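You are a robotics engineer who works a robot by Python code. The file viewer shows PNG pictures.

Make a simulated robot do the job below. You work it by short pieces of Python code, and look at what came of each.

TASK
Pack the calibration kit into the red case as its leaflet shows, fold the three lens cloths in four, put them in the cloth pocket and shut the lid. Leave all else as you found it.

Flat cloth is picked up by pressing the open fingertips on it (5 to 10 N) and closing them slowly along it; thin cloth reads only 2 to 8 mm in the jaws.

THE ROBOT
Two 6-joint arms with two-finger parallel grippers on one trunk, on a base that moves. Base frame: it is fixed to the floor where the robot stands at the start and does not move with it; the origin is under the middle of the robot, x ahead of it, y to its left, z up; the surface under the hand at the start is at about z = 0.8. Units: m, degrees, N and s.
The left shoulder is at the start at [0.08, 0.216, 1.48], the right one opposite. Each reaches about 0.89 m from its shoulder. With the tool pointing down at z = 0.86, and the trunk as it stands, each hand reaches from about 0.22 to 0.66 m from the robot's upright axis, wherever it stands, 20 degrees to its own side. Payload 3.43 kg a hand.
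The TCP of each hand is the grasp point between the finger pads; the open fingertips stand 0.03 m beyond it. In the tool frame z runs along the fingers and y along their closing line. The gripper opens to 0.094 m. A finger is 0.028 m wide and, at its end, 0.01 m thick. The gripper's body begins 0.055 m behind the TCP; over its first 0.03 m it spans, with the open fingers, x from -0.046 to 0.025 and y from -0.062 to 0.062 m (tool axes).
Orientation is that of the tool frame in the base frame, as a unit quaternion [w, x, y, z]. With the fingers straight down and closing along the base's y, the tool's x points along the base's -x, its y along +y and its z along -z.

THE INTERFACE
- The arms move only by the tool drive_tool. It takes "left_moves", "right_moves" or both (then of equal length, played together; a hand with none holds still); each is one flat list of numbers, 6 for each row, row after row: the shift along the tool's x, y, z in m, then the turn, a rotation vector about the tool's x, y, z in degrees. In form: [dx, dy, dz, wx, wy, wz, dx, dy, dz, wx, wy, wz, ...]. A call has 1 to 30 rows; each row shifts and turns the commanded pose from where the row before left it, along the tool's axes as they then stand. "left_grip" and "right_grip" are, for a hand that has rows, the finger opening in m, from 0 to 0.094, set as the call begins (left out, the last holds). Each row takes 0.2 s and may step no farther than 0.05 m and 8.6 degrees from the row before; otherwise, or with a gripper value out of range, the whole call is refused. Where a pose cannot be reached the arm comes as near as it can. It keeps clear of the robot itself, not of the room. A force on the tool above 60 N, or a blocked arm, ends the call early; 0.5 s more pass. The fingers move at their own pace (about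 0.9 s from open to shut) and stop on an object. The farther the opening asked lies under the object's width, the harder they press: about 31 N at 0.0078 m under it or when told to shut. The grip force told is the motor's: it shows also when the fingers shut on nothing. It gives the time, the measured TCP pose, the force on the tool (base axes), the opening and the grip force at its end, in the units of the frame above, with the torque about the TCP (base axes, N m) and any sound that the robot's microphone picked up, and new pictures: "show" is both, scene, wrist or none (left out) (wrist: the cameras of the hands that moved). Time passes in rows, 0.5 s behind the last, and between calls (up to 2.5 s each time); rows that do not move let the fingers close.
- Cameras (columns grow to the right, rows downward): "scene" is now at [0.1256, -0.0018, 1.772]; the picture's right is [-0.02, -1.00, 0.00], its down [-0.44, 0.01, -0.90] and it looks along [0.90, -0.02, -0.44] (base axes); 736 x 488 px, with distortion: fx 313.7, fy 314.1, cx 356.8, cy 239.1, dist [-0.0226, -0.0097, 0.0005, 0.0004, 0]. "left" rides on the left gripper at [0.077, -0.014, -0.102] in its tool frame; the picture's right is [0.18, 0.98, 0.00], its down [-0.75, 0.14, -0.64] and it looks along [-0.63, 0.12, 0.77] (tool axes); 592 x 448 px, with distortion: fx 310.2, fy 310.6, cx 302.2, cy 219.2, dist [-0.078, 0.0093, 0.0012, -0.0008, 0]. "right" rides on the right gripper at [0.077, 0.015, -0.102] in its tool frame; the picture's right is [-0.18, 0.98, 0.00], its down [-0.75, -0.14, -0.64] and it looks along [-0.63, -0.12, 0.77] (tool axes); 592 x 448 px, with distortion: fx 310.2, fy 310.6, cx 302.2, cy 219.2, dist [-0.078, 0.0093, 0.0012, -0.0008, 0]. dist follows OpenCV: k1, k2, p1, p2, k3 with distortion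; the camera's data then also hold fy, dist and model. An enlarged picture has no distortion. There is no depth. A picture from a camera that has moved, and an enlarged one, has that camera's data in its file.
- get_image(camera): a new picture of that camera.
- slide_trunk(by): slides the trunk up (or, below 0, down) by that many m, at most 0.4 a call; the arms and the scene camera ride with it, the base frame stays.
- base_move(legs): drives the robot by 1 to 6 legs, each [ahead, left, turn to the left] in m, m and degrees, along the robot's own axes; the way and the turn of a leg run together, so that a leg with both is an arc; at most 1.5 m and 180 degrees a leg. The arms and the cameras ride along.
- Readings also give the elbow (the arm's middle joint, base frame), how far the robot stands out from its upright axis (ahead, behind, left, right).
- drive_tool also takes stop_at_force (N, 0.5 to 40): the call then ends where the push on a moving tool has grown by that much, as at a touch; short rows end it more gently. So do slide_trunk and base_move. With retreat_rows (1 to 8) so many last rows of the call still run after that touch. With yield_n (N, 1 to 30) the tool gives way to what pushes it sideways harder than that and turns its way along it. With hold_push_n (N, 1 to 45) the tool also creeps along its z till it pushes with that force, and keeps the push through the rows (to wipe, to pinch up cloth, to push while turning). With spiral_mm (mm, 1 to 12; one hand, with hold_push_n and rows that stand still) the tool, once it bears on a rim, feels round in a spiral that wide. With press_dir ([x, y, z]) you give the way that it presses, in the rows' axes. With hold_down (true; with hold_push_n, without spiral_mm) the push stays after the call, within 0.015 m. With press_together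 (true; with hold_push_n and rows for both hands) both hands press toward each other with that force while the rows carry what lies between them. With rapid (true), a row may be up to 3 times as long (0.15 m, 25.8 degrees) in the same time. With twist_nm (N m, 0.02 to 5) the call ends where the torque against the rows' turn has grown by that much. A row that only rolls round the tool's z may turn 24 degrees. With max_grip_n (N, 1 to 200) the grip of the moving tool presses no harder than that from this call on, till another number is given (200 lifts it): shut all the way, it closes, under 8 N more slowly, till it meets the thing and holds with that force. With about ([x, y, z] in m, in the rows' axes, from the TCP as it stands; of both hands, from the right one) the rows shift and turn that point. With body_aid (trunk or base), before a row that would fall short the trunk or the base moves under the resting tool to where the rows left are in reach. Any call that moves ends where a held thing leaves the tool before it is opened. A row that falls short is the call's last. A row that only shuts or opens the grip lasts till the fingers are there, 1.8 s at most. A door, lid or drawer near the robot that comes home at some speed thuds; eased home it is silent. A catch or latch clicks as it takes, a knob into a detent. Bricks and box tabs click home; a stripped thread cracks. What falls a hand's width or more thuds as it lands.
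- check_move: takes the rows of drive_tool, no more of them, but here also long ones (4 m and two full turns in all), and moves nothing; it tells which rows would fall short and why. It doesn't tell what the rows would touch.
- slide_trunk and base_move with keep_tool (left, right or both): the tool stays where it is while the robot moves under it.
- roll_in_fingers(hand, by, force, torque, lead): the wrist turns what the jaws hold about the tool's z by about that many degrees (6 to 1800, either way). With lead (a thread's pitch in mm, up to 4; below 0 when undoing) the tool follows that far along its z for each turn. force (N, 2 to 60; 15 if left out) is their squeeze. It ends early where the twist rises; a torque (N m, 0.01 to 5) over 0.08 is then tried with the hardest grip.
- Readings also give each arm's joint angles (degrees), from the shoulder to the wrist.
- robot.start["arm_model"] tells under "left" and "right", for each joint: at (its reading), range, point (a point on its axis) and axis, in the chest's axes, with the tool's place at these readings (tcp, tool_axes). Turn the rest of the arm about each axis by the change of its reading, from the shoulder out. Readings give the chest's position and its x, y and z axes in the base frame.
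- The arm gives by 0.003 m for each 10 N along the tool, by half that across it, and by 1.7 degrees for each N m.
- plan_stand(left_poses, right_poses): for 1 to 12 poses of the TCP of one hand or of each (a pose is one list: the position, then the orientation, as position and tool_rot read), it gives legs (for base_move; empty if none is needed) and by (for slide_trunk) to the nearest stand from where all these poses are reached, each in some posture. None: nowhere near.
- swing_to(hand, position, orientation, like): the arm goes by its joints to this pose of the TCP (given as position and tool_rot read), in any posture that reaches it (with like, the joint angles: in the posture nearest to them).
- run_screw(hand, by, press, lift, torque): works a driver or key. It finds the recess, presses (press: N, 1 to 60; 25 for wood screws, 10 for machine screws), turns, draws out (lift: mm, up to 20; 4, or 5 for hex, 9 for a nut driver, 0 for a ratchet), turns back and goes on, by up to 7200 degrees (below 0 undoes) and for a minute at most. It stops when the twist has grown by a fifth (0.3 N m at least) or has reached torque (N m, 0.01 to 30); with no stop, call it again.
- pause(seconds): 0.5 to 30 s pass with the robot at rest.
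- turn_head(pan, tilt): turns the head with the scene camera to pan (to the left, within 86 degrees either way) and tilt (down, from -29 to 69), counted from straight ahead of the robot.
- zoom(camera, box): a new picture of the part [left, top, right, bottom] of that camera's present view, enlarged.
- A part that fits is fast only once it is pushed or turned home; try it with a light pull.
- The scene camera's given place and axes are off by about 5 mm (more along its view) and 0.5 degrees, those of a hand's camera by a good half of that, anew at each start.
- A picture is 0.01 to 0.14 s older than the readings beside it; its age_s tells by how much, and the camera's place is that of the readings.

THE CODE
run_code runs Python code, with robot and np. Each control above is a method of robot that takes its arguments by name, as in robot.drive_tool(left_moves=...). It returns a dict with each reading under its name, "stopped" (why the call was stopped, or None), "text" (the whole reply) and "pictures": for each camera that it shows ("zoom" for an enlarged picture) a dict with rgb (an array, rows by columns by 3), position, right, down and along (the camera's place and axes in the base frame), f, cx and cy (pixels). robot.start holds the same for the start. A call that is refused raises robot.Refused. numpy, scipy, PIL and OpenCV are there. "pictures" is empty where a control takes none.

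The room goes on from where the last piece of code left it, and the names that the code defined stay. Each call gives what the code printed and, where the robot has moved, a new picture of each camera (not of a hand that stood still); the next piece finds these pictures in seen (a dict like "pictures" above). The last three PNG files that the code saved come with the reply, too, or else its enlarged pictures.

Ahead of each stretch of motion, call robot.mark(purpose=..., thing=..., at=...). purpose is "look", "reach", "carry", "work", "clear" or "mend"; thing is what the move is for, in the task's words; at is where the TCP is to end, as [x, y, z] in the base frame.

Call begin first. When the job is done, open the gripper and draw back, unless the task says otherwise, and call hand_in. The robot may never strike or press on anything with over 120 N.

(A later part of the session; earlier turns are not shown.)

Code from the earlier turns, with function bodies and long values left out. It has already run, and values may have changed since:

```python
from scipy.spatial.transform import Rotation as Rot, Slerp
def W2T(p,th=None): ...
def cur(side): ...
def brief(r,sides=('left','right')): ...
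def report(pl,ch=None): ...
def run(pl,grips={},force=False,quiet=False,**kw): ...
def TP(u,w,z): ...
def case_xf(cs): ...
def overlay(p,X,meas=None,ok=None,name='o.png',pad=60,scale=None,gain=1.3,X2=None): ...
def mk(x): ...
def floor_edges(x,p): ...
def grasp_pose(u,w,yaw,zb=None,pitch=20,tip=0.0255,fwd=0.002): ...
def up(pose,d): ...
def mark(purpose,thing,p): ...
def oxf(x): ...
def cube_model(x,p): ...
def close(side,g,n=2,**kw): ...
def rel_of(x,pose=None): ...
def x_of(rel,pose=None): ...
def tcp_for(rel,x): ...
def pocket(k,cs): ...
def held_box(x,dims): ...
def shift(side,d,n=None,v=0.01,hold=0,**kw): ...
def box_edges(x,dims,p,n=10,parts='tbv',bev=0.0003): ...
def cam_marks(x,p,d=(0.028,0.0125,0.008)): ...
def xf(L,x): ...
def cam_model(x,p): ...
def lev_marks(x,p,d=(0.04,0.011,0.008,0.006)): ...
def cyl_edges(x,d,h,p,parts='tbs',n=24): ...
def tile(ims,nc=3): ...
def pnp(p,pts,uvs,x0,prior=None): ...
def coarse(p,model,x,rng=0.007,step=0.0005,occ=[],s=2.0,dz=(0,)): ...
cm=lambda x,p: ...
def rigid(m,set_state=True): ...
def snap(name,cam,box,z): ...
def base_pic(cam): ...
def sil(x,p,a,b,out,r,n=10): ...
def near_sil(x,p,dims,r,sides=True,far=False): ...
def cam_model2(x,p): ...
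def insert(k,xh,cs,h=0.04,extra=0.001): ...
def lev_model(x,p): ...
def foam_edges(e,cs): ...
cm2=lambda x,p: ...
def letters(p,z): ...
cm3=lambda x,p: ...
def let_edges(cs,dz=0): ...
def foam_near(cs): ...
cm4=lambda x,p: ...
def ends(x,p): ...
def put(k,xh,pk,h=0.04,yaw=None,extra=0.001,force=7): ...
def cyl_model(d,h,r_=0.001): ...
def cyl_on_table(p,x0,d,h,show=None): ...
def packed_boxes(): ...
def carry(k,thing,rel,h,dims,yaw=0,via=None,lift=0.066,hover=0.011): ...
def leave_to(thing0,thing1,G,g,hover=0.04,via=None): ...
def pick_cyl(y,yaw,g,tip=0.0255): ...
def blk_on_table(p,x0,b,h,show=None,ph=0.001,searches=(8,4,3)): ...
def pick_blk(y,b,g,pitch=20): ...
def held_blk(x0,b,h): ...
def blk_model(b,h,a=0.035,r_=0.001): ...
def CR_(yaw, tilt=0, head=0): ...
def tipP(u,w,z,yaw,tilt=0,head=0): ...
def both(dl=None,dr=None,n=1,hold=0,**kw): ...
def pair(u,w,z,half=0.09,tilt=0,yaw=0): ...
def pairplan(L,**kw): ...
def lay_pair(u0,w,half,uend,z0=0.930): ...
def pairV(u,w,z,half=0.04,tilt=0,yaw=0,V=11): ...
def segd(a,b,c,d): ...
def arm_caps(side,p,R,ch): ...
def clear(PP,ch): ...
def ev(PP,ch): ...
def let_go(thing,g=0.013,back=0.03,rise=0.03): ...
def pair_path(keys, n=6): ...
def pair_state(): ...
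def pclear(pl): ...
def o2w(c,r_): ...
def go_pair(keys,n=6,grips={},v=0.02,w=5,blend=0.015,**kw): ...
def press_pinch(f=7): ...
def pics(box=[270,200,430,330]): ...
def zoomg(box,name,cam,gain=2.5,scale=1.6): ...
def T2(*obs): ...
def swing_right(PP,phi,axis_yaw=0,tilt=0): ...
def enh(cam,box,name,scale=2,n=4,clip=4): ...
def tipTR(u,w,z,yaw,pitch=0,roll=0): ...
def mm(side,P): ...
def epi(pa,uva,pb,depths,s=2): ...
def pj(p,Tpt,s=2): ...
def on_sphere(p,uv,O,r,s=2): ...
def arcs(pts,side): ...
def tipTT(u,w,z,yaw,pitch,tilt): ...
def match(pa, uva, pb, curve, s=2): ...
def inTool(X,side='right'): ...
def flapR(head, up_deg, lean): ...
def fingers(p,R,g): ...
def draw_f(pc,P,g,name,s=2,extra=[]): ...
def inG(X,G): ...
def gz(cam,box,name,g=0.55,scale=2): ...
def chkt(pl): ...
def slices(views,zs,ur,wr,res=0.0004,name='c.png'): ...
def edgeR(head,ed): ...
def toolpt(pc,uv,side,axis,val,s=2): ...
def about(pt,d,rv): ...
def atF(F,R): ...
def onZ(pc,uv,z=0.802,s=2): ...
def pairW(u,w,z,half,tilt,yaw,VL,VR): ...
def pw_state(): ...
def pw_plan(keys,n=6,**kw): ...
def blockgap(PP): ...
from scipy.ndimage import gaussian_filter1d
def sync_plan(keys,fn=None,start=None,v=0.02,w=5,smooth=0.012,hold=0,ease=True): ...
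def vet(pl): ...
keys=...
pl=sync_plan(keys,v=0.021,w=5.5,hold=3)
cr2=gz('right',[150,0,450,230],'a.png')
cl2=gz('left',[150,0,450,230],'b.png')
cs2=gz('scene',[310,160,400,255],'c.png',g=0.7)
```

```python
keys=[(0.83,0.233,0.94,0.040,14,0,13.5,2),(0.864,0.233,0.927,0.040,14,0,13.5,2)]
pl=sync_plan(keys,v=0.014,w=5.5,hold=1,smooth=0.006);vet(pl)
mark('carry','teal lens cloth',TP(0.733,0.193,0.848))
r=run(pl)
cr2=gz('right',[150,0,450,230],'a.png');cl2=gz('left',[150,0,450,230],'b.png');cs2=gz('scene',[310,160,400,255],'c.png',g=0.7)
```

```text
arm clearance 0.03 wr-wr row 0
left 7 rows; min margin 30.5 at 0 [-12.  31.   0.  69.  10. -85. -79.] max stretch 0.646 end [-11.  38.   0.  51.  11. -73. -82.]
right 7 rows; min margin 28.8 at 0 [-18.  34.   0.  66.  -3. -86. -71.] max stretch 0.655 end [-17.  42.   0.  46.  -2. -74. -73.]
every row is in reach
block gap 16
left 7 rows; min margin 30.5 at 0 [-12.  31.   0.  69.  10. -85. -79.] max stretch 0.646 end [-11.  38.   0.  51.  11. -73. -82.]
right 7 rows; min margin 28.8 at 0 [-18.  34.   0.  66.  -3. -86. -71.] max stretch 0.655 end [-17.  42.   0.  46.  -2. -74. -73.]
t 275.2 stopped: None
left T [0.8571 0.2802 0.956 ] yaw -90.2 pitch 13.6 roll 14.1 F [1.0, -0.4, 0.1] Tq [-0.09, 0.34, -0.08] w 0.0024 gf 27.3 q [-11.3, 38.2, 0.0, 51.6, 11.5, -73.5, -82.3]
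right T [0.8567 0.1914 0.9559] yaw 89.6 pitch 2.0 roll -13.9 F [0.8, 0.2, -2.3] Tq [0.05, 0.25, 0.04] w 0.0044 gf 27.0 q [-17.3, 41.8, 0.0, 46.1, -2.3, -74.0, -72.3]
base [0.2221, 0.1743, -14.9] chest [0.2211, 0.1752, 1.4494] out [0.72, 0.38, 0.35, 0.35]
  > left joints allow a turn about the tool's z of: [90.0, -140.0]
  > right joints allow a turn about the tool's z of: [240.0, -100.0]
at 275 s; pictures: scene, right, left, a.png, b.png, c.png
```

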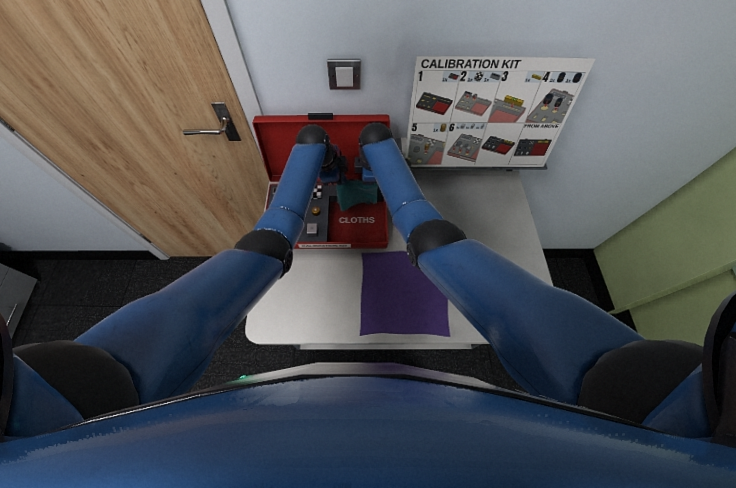

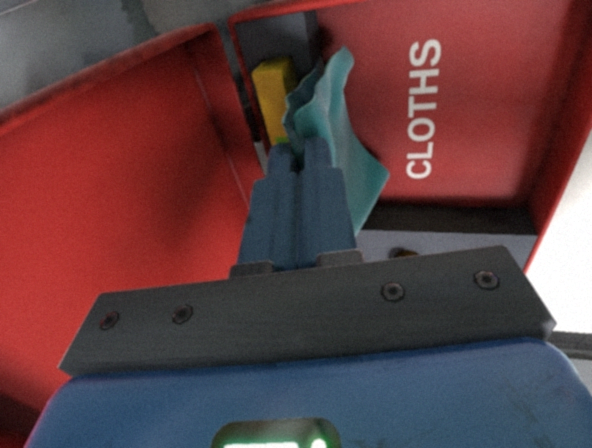

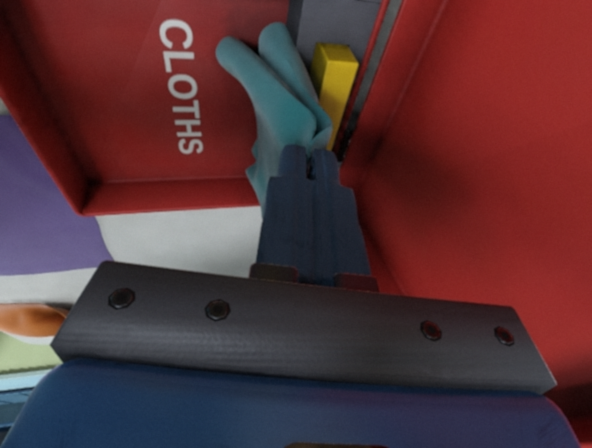

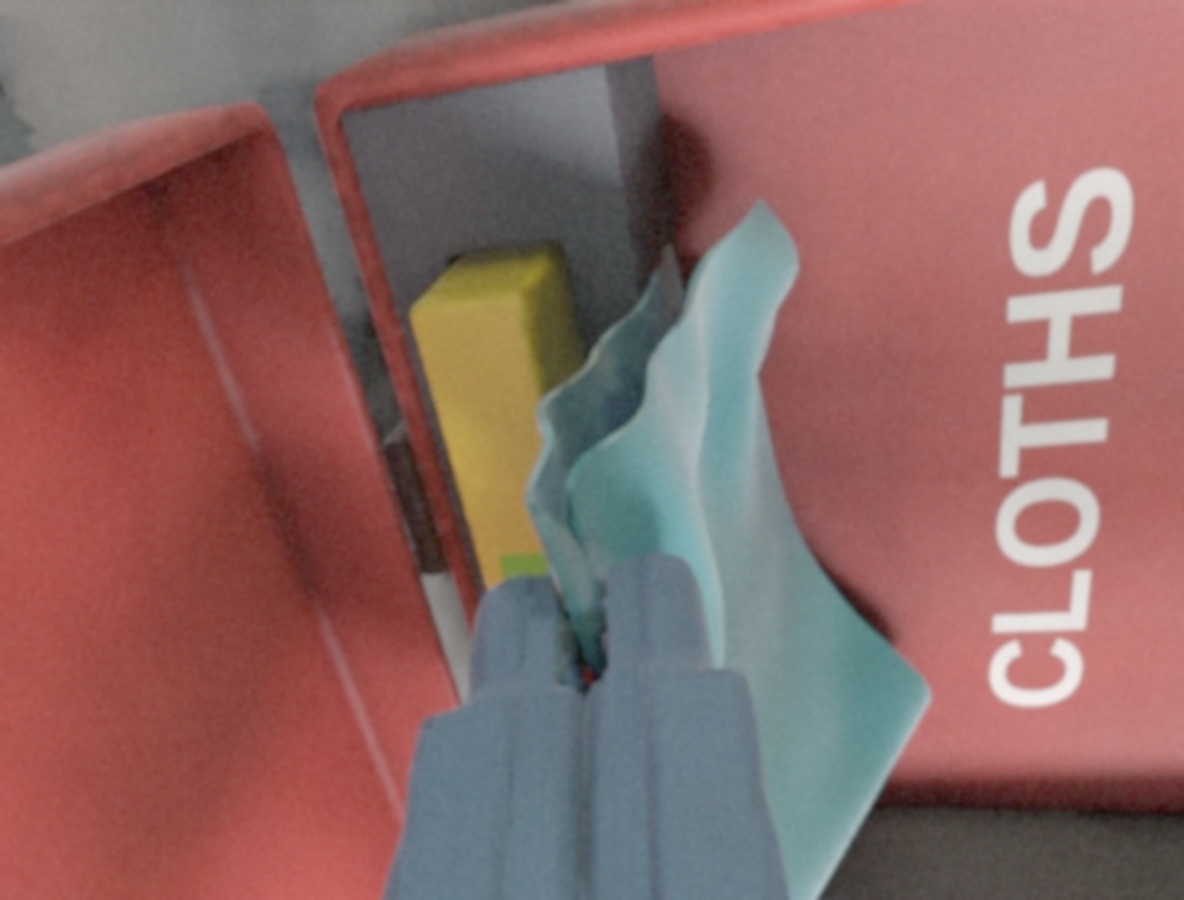

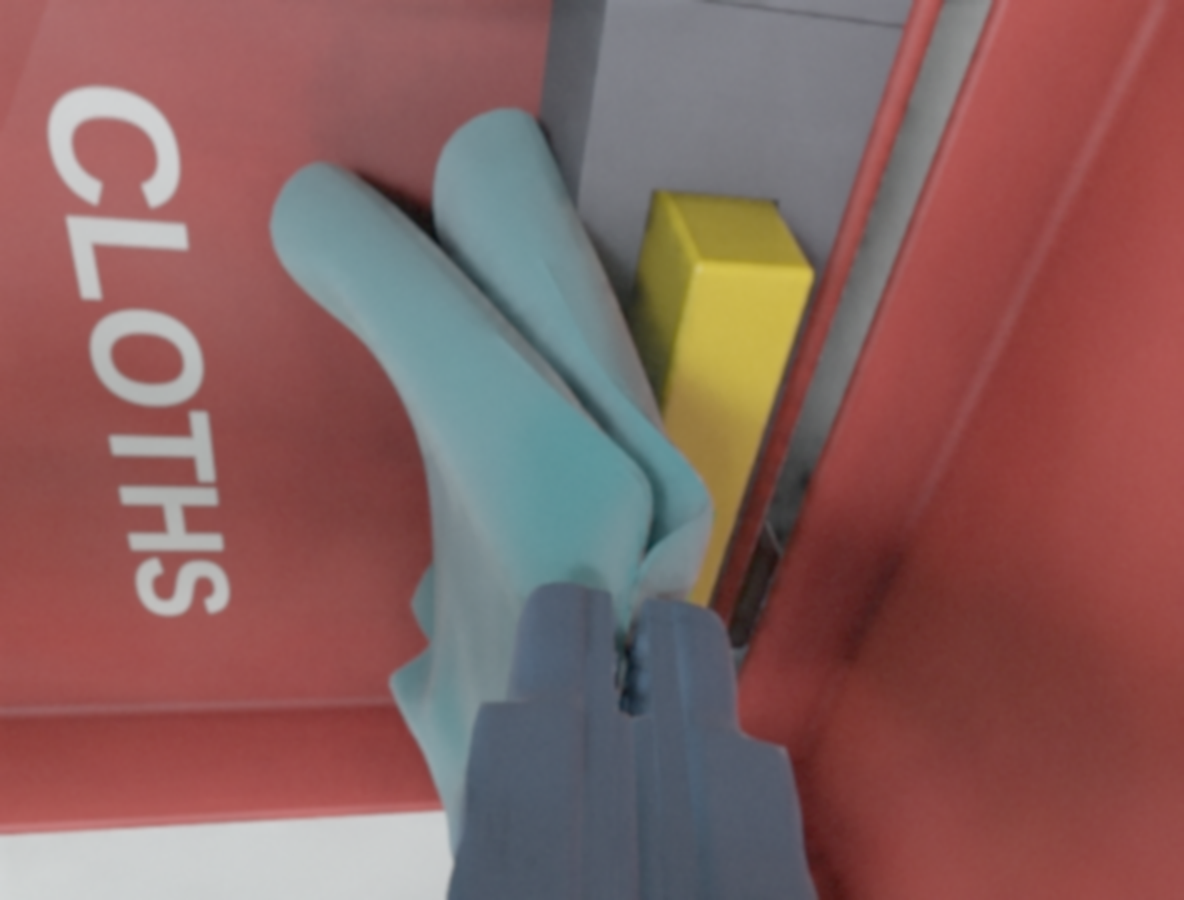

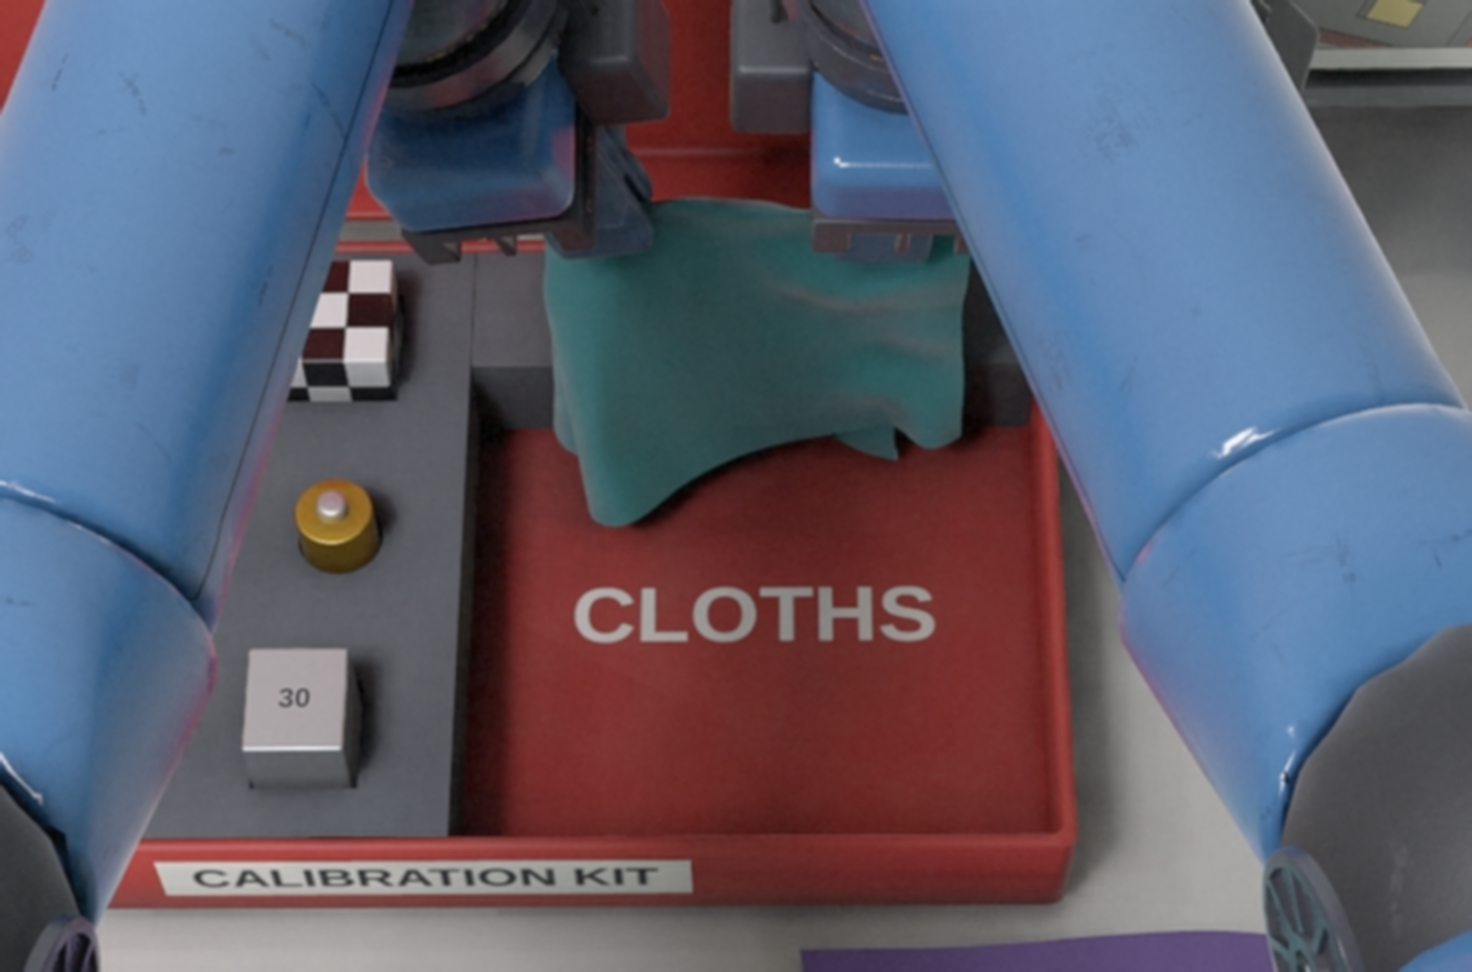

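```python
keys=[(0.858,0.233,0.915,0.040,14,0,13.5,2),(0.828,0.233,0.910,0.040,15,0,13.5,2),(0.797,0.233,0.895,0.040,17,0,13.5,2),(0.765,0.233,0.866,0.040,21,0,13.5,2),(0.749,0.233,0.838,0.040,24,0,13.5,2),(0.746,0.233,0.823,0.040,25,0,13.5,2)]
pl=sync_plan(keys,v=0.014,w=5.5,hold=1,smooth=0.005);vet(pl)
r=run(pl)
cr2=gz('right',[60,0,450,260],'a.png');cl2=gz('left',[150,0,540,260],'b.png');cs2=gz('scene',[310,170,400,265],'c.png',g=0.7)
```

```text
arm clearance 0.031 wr-wr row 11
left 15 rows; min margin 40.0 at 3 [-12.  30.   0.  63.  10. -75. -81.] max stretch 0.646 end [-16.  11.   0.  73.   8. -57. -80.]
right 15 rows; min margin 38.4 at 4 [-19.  30.   0.  63.  -3. -77. -71.] max stretch 0.655 end [-24.  14.   0.  70.  -9. -60. -64.]
every row is in reach
block gap 17
left 15 rows; min margin 40.0 at 3 [-12.  30.   0.  63.  10. -75. -81.] max stretch 0.646 end [-16.  11.   0.  73.   8. -57. -80.]
right 15 rows; min margin 38.4 at 4 [-19.  30.   0.  63.  -3. -77. -71.] max stretch 0.655 end [-24.  14.   0.  70.  -9. -60. -64.]
t 278.7 stopped: None
left T [0.733  0.2791 0.8493] yaw -90.0 pitch 12.3 roll 25.1 F [-1.1, -1.5, 1.3] Tq [0.2, 0.01, 0.01] w 0.0024 gf 28.1 q [-15.9, 10.7, 0.0, 73.2, 7.8, -56.6, -79.7]
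right T [0.7333 0.1922 0.8505] yaw 90.1 pitch 1.4 roll -25.0 F [2.1, 0.2, -0.6] Tq [0.08, 0.51, 0.12] w 0.0044 gf 27.8 q [-23.9, 14.0, 0.0, 70.0, -9.5, -60.6, -63.6]
base [0.2221, 0.1743, -14.9] chest [0.221, 0.1752, 1.4494] out [0.59, 0.38, 0.35, 0.35]
  > left joints allow a turn about the tool's z of: [90.0, -140.0]
  > right joints allow a turn about the tool's z of: [230.0, -100.0]
at 279 s; pictures: scene, right, left, a.png, b.png, c.png
```

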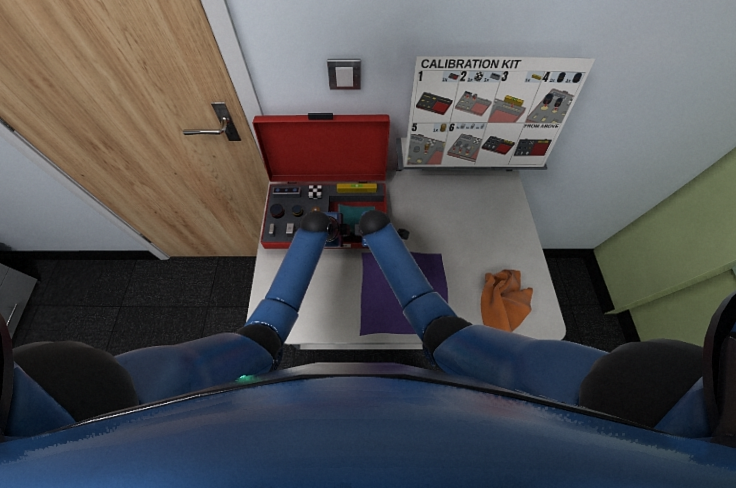

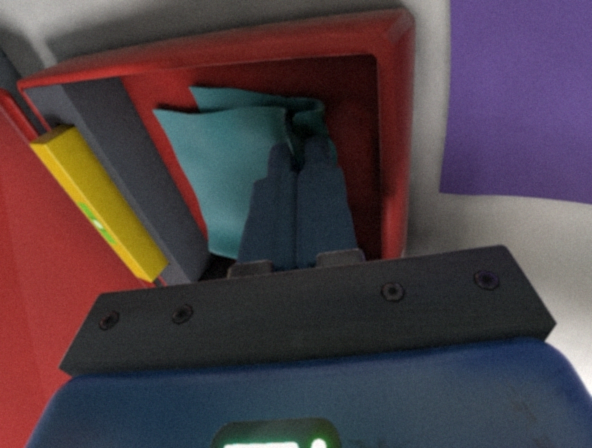

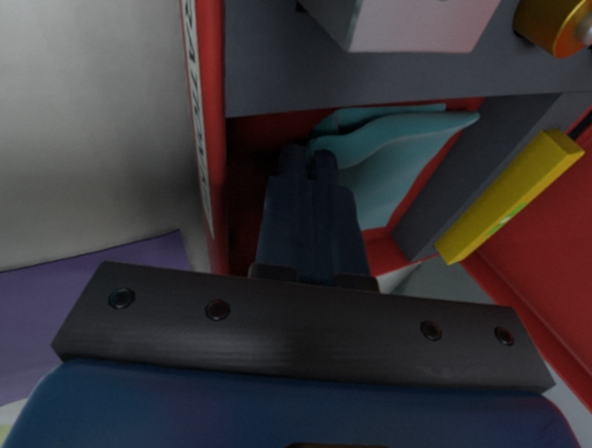

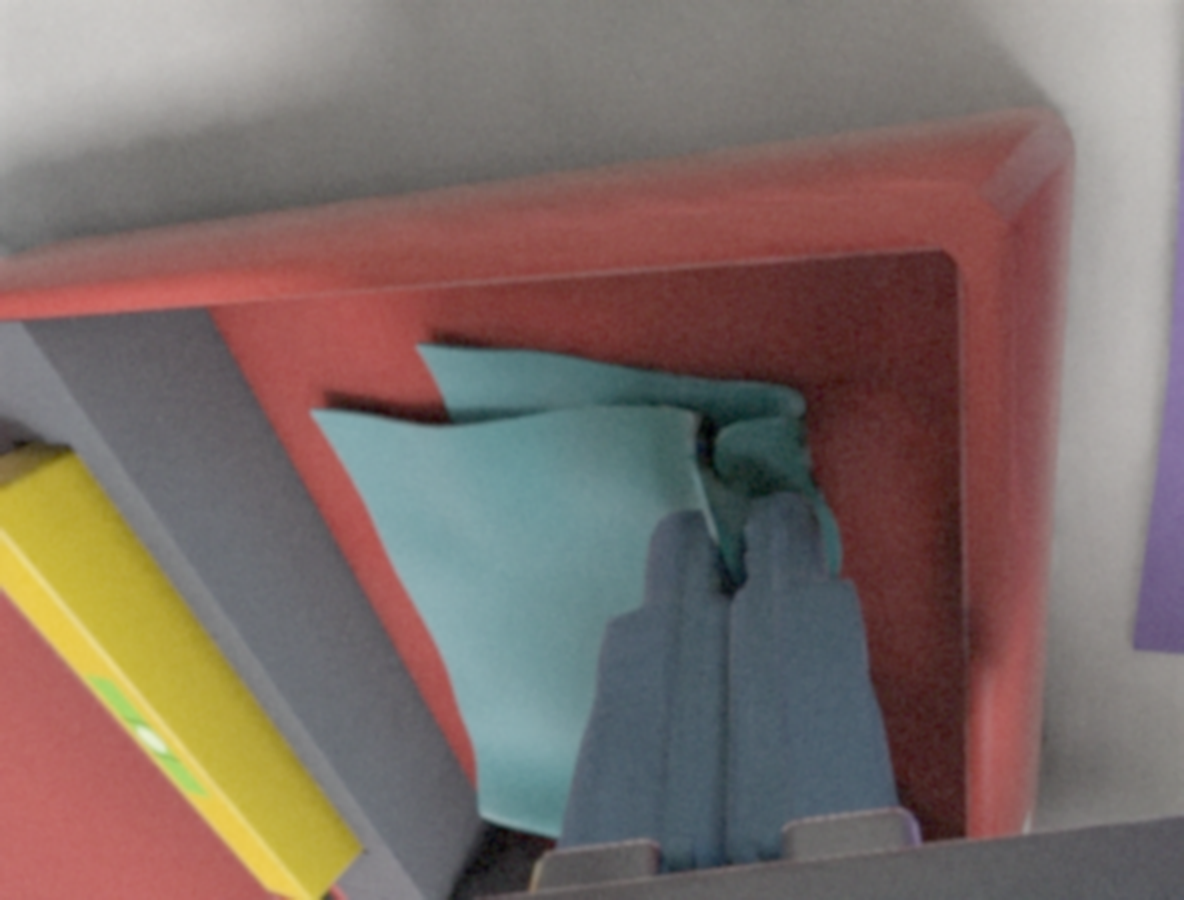

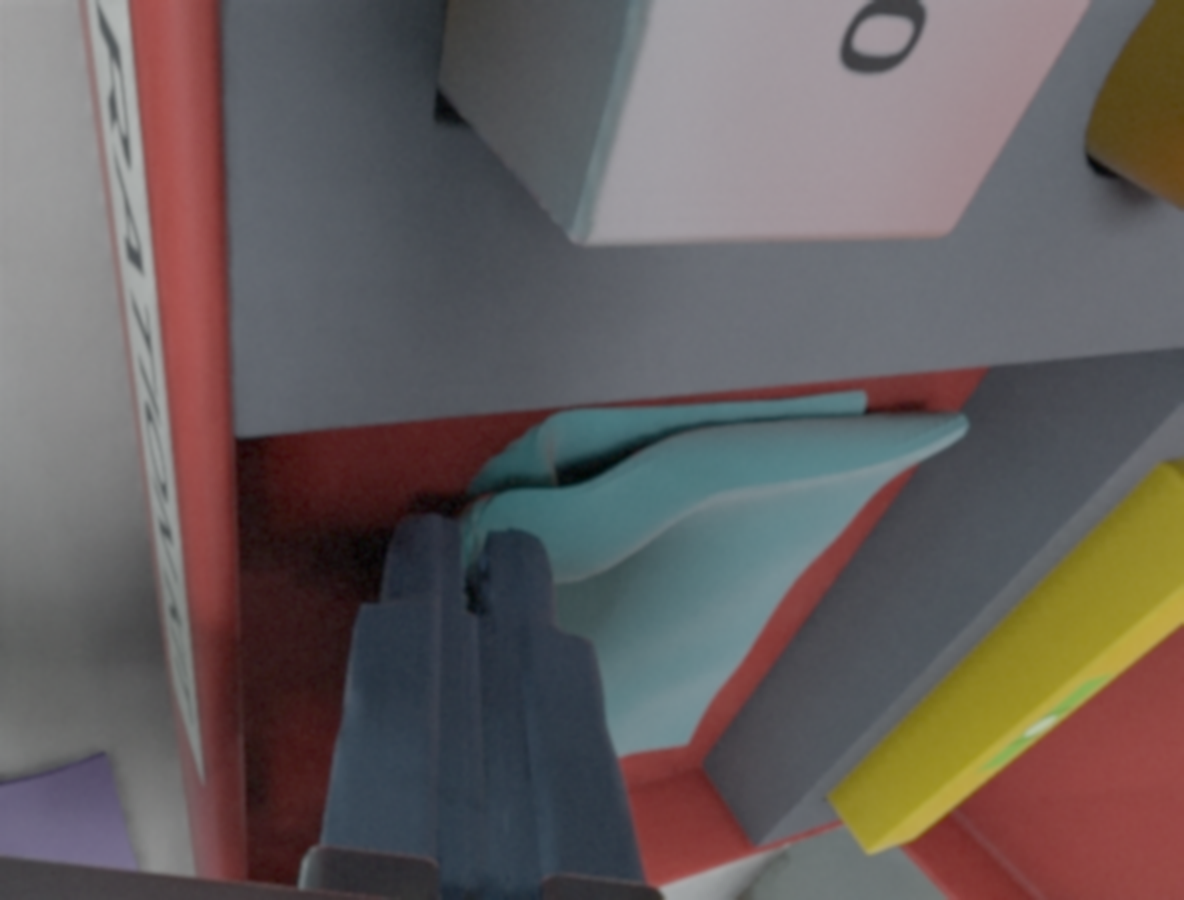

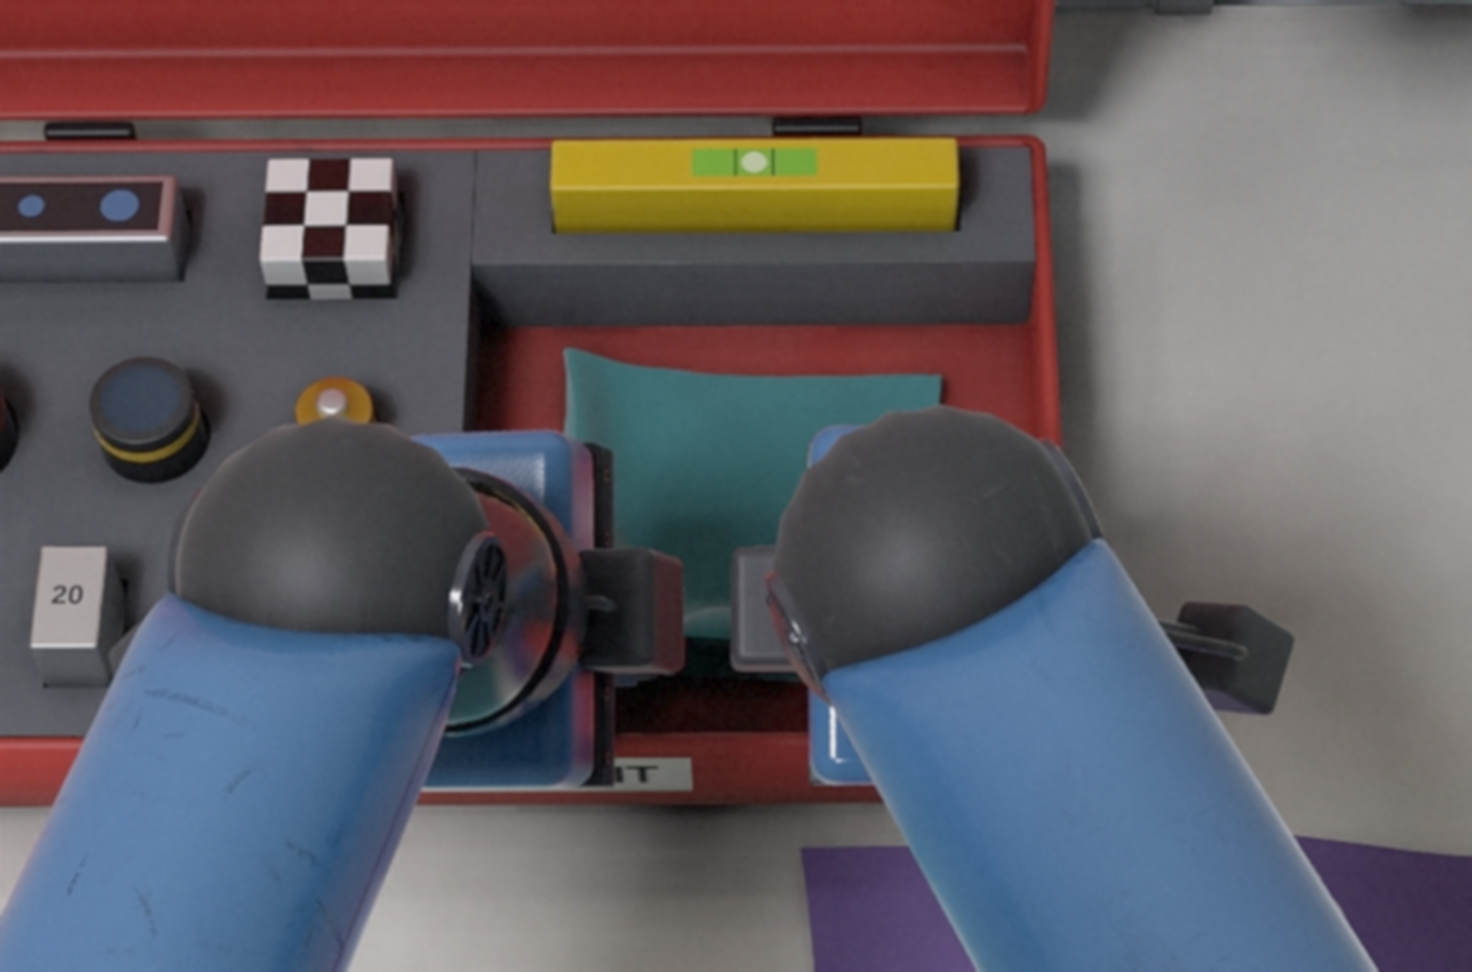

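```python
import inspect
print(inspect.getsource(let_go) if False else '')
try:
    print(pw_state())
except Exception as e: print(e)
print(brief.__doc__)
ps=robot.get_image(camera='scene')['pictures']['scene']
print(ps.keys())
import types
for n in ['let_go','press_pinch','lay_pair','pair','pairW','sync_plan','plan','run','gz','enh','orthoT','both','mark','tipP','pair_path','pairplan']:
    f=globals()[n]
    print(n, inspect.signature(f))
```

```text
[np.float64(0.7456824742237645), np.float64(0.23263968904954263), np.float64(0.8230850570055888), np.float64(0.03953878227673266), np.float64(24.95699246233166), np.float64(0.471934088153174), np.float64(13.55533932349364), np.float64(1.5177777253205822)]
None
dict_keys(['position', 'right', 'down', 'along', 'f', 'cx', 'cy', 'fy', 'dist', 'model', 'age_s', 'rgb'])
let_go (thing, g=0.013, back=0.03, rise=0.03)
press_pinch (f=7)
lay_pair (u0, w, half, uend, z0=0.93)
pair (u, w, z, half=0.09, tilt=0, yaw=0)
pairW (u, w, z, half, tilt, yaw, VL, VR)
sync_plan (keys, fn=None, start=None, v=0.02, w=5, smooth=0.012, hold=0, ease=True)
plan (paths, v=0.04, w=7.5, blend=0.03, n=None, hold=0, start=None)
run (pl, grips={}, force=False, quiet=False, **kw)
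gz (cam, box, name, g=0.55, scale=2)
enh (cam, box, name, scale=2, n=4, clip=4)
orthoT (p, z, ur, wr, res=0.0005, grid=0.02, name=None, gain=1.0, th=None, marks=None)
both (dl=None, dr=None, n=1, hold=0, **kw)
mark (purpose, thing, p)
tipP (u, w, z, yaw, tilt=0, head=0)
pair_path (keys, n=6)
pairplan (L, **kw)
at 279 s; pictures: none, as the robot has not moved
```

```python
p=gz('scene',[250,130,430,250],'a.png',0.7)
pl_=gz('left',[0,0,592,448],'b.png',0.7)
pr_=gz('right',[0,0,592,448],'c.png',0.7)
```

```text
at 279 s; pictures: a.png, b.png, c.png
```

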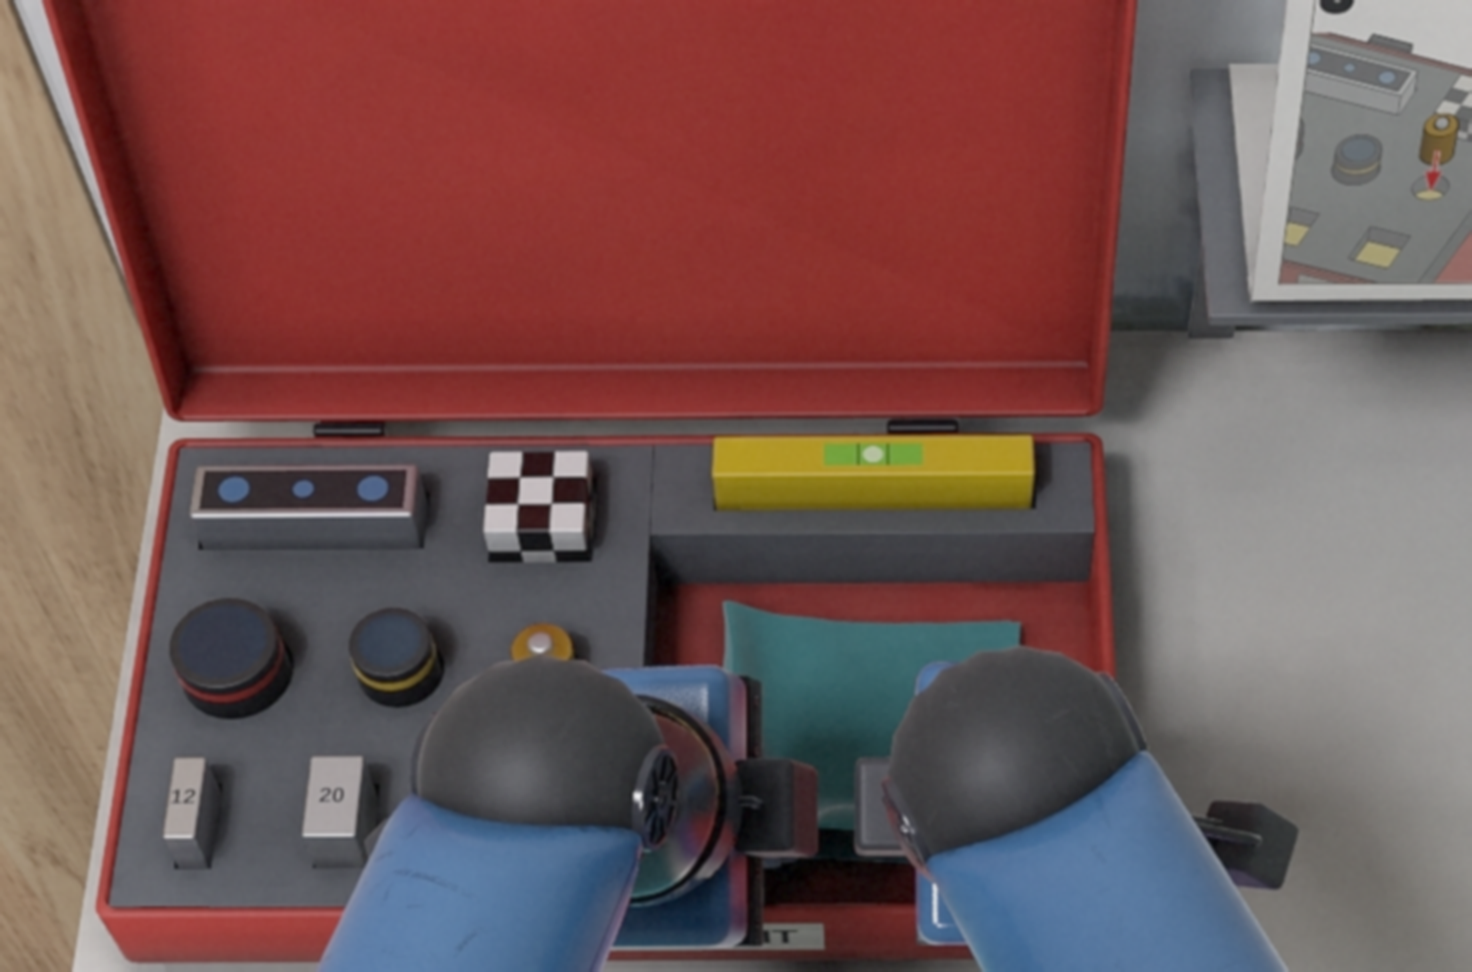

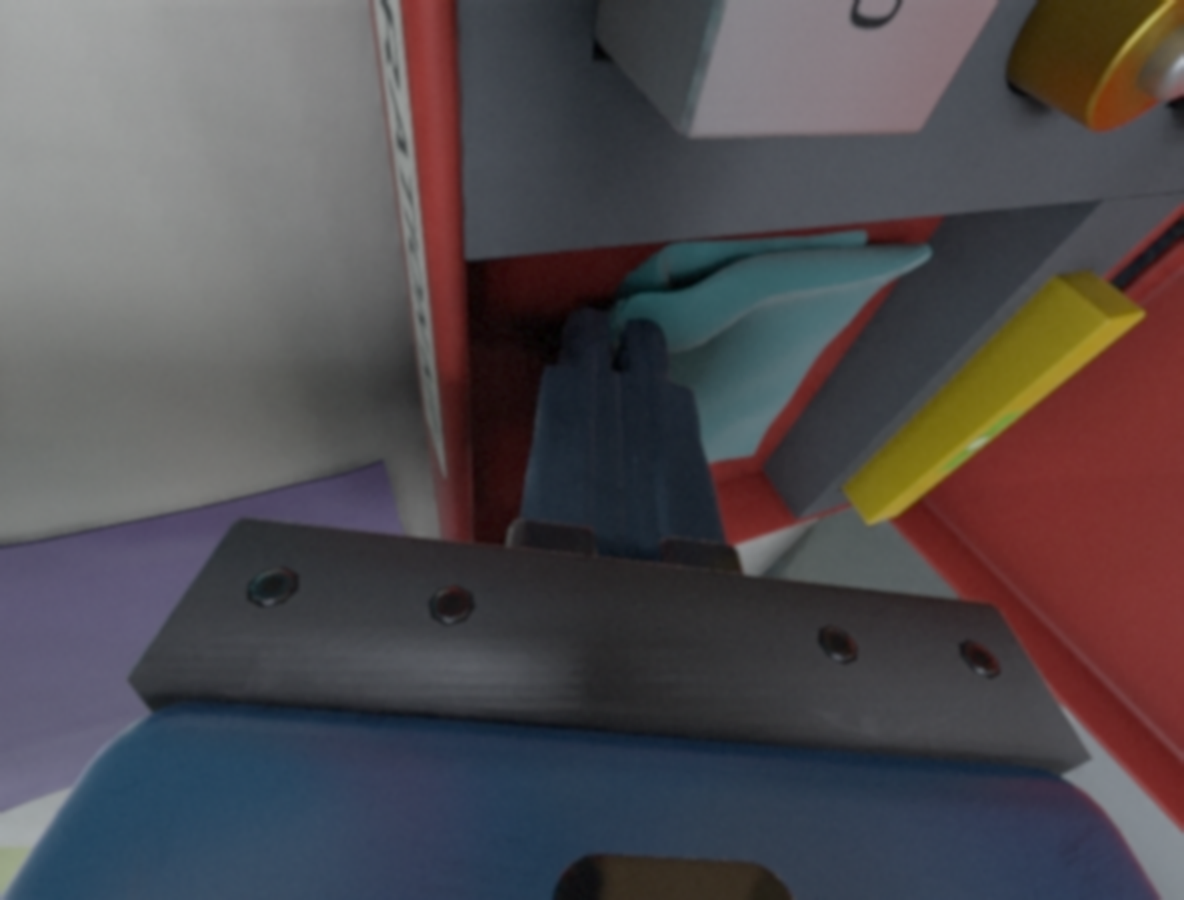

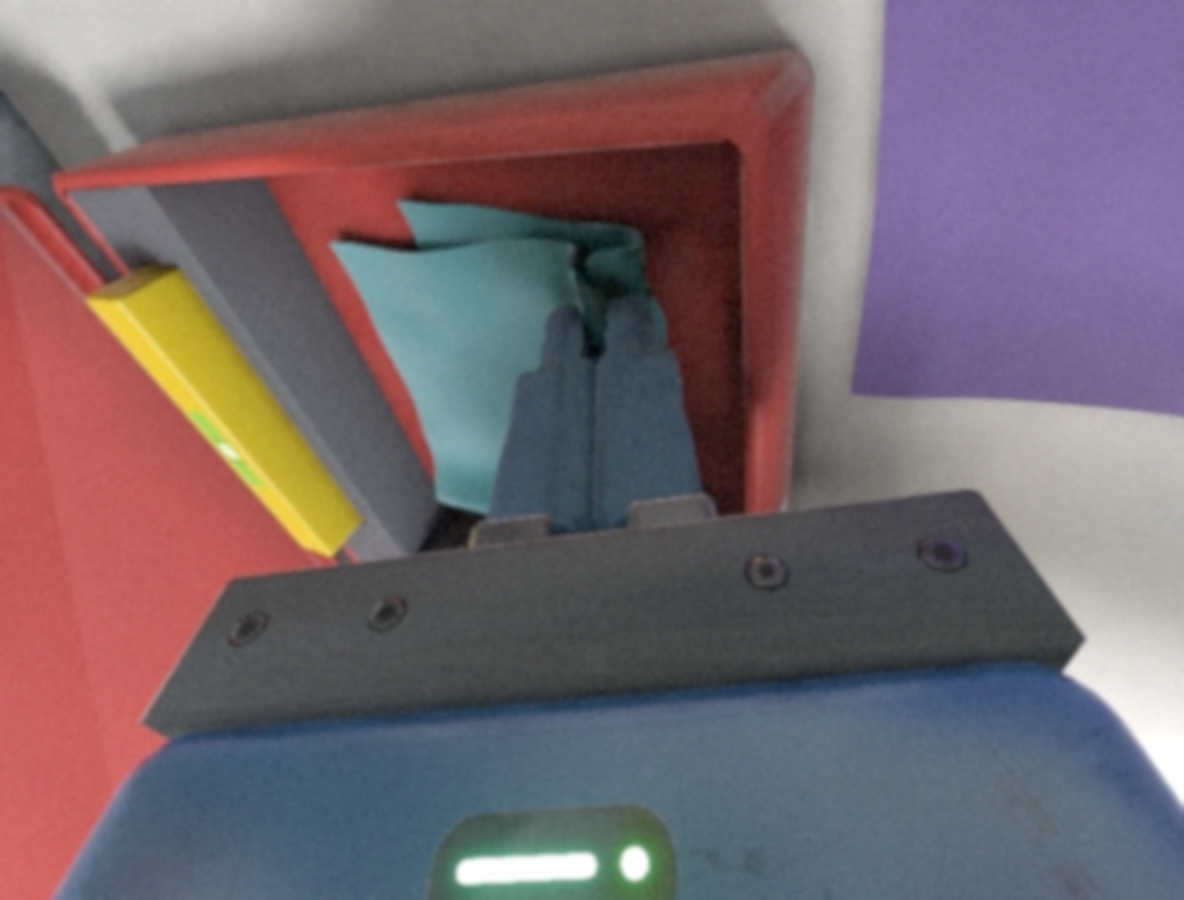

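```python
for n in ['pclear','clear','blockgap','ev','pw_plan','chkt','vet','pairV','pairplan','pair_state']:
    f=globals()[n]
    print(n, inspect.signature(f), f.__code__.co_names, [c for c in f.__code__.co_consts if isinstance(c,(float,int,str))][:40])
for k in [(0.746,0.823,25),(0.738,0.822,24),(0.735,0.821,20),(0.732,0.821,18)]:
    PP=pairW(k[0],0.233,k[1],0.04,k[2],0,13.5,2)
    try: print(k,pclear(PP))
    except Exception as e: print(e)
```

```text
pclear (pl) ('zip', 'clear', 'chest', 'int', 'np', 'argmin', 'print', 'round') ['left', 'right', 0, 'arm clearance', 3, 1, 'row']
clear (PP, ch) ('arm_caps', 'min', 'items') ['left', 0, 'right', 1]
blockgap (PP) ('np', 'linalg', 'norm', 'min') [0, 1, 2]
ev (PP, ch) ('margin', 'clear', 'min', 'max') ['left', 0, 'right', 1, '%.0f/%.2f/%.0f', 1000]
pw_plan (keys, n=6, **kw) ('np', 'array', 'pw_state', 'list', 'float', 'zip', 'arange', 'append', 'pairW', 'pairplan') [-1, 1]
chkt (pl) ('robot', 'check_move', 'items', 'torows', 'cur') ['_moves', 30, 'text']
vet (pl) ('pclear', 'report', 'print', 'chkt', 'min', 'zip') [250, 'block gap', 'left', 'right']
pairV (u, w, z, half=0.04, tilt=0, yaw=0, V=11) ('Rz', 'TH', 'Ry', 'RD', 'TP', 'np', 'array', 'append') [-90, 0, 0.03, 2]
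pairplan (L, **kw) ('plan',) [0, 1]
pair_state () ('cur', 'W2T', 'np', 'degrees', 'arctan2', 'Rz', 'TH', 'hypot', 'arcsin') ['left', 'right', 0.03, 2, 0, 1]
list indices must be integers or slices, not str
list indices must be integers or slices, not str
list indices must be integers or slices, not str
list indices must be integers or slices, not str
at 279 s; pictures: none, as the robot has not moved
```

```python
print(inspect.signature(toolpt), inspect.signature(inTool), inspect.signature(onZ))
def rayT(p,uv,s=2):
    x=(uv[0]/s-p['cx'])/p['f']; y=(uv[1]/s-p['cy'])/p.get('fy',p['f'])
    return np.array(p['position']), np.array(p['right'])*x+np.array(p['down'])*y+np.array(p['along'])
pos,Rr=cur('right')
print(pr_.keys(), pr_['f'],pr_['cx'],pr_['cy'])
for uv in [(648,300),(655,345),(678,355),(690,420),(700,490),(715,500),(550,315),(545,365),(518,378),(495,510)]:
    o,d=rayT(pr_,uv)
    o=Rr.T@(o-pos); d=Rr.T@d
    t=(0.014-o[0])/d[0]
    print(uv,np.round(o+t*d,4))
```

```text
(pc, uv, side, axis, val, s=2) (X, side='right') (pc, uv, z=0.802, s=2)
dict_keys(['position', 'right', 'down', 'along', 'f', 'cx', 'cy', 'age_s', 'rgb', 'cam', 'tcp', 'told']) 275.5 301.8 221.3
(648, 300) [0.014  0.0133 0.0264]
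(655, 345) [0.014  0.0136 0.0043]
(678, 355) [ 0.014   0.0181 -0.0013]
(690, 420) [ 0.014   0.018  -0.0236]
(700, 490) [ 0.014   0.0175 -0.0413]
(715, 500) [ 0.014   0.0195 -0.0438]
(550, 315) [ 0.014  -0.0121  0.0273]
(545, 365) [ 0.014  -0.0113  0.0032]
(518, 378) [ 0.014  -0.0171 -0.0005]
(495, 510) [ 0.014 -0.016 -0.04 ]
at 279 s; pictures: none, as the robot has not moved
```

```python
pl=sync_plan([(0.739,0.233,0.821,0.04,22,0,13.5,2)],v=0.004,w=2)
print(len(pl['left']))
r=run(pl)
let_go('teal lens cloth',g=0.013,back=0.03,rise=0.03)
p=gz('scene',[250,130,430,250],'a.png',0.7)
pl_=gz('left',[0,0,592,448],'b.png',0.7)
pr_=gz('right',[0,0,592,448],'c.png',0.7)
```

```text
3
left 3 rows; min margin 55.2 at 2 [-16.  11.   0.  73.   8. -60. -80.] max stretch 0.592 end [-16.  11.   0.  73.   8. -60. -80.]
right 3 rows; min margin 51.8 at 2 [-23.  15.   0.  70.  -8. -63. -65.] max stretch 0.601 end [-23.  15.   0.  70.  -8. -63. -65.]
t 279.8 stopped: None
left T [0.7276 0.2798 0.8481] yaw -89.8 pitch 12.7 roll 21.9 F [0.3, -1.1, 0.0] Tq [0.0, 0.3, -0.07] w 0.0024 gf 27.9 q [-15.6, 11.3, 0.0, 73.0, 8.6, -59.9, -79.6]
right T [0.7279 0.192  0.8491] yaw 90.1 pitch 2.0 roll -22.0 F [3.1, -0.2, -0.9] Tq [0.15, 0.45, 0.01] w 0.0044 gf 27.3 q [-23.4, 14.4, 0.0, 69.9, -7.3, -63.3, -64.9]
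base [0.2221, 0.1743, -14.9] chest [0.2211, 0.1753, 1.4494] out [0.59, 0.38, 0.35, 0.35]
  > left joints allow a turn about the tool's z of: [90.0, -140.0]
  > right joints allow a turn about the tool's z of: [230.0, -100.0]
left 4 rows; min margin 43.9 at 3 [-15.   8.   0.  87.   8. -71. -78.] max stretch 0.582 end [-15.   8.   0.  87.   8. -71. -78.]
right 4 rows; min margin 40.2 at 3 [-24.  11.   0.  84.  -7. -75. -66.] max stretch 0.591 end [-24.  11.   0.  84.  -7. -75. -66.]
t 282.7 stopped: None
left T [0.717  0.2872 0.9052] yaw -89.8 pitch 12.8 roll 21.9 F [1.7, -0.4, -1.1] Tq [-0.09, 0.24, -0.3] w 0.0128 gf 0.0 q [-15.0, 8.1, 0.0, 87.5, 8.2, -71.3, -78.3]
right T [0.7165 0.1908 0.9069] yaw 90.0 pitch 2.1 roll -21.9 F [1.7, 0.3, -3.1] Tq [-0.01, 0.28, 0.02] w 0.013 gf 0.1 q [-23.8, 11.4, 0.0, 84.5, -6.9, -75.0, -66.0]
base [0.2222, 0.1743, -14.9] chest [0.2213, 0.1751, 1.4494] out [0.58, 0.38, 0.35, 0.35]
  > left joints allow a turn about the tool's z of: [90.0, -150.0]
  > right joints allow a turn about the tool's z of: [230.0, -100.0]
at 283 s; pictures: scene, right, left, a.png, b.png, c.png
```

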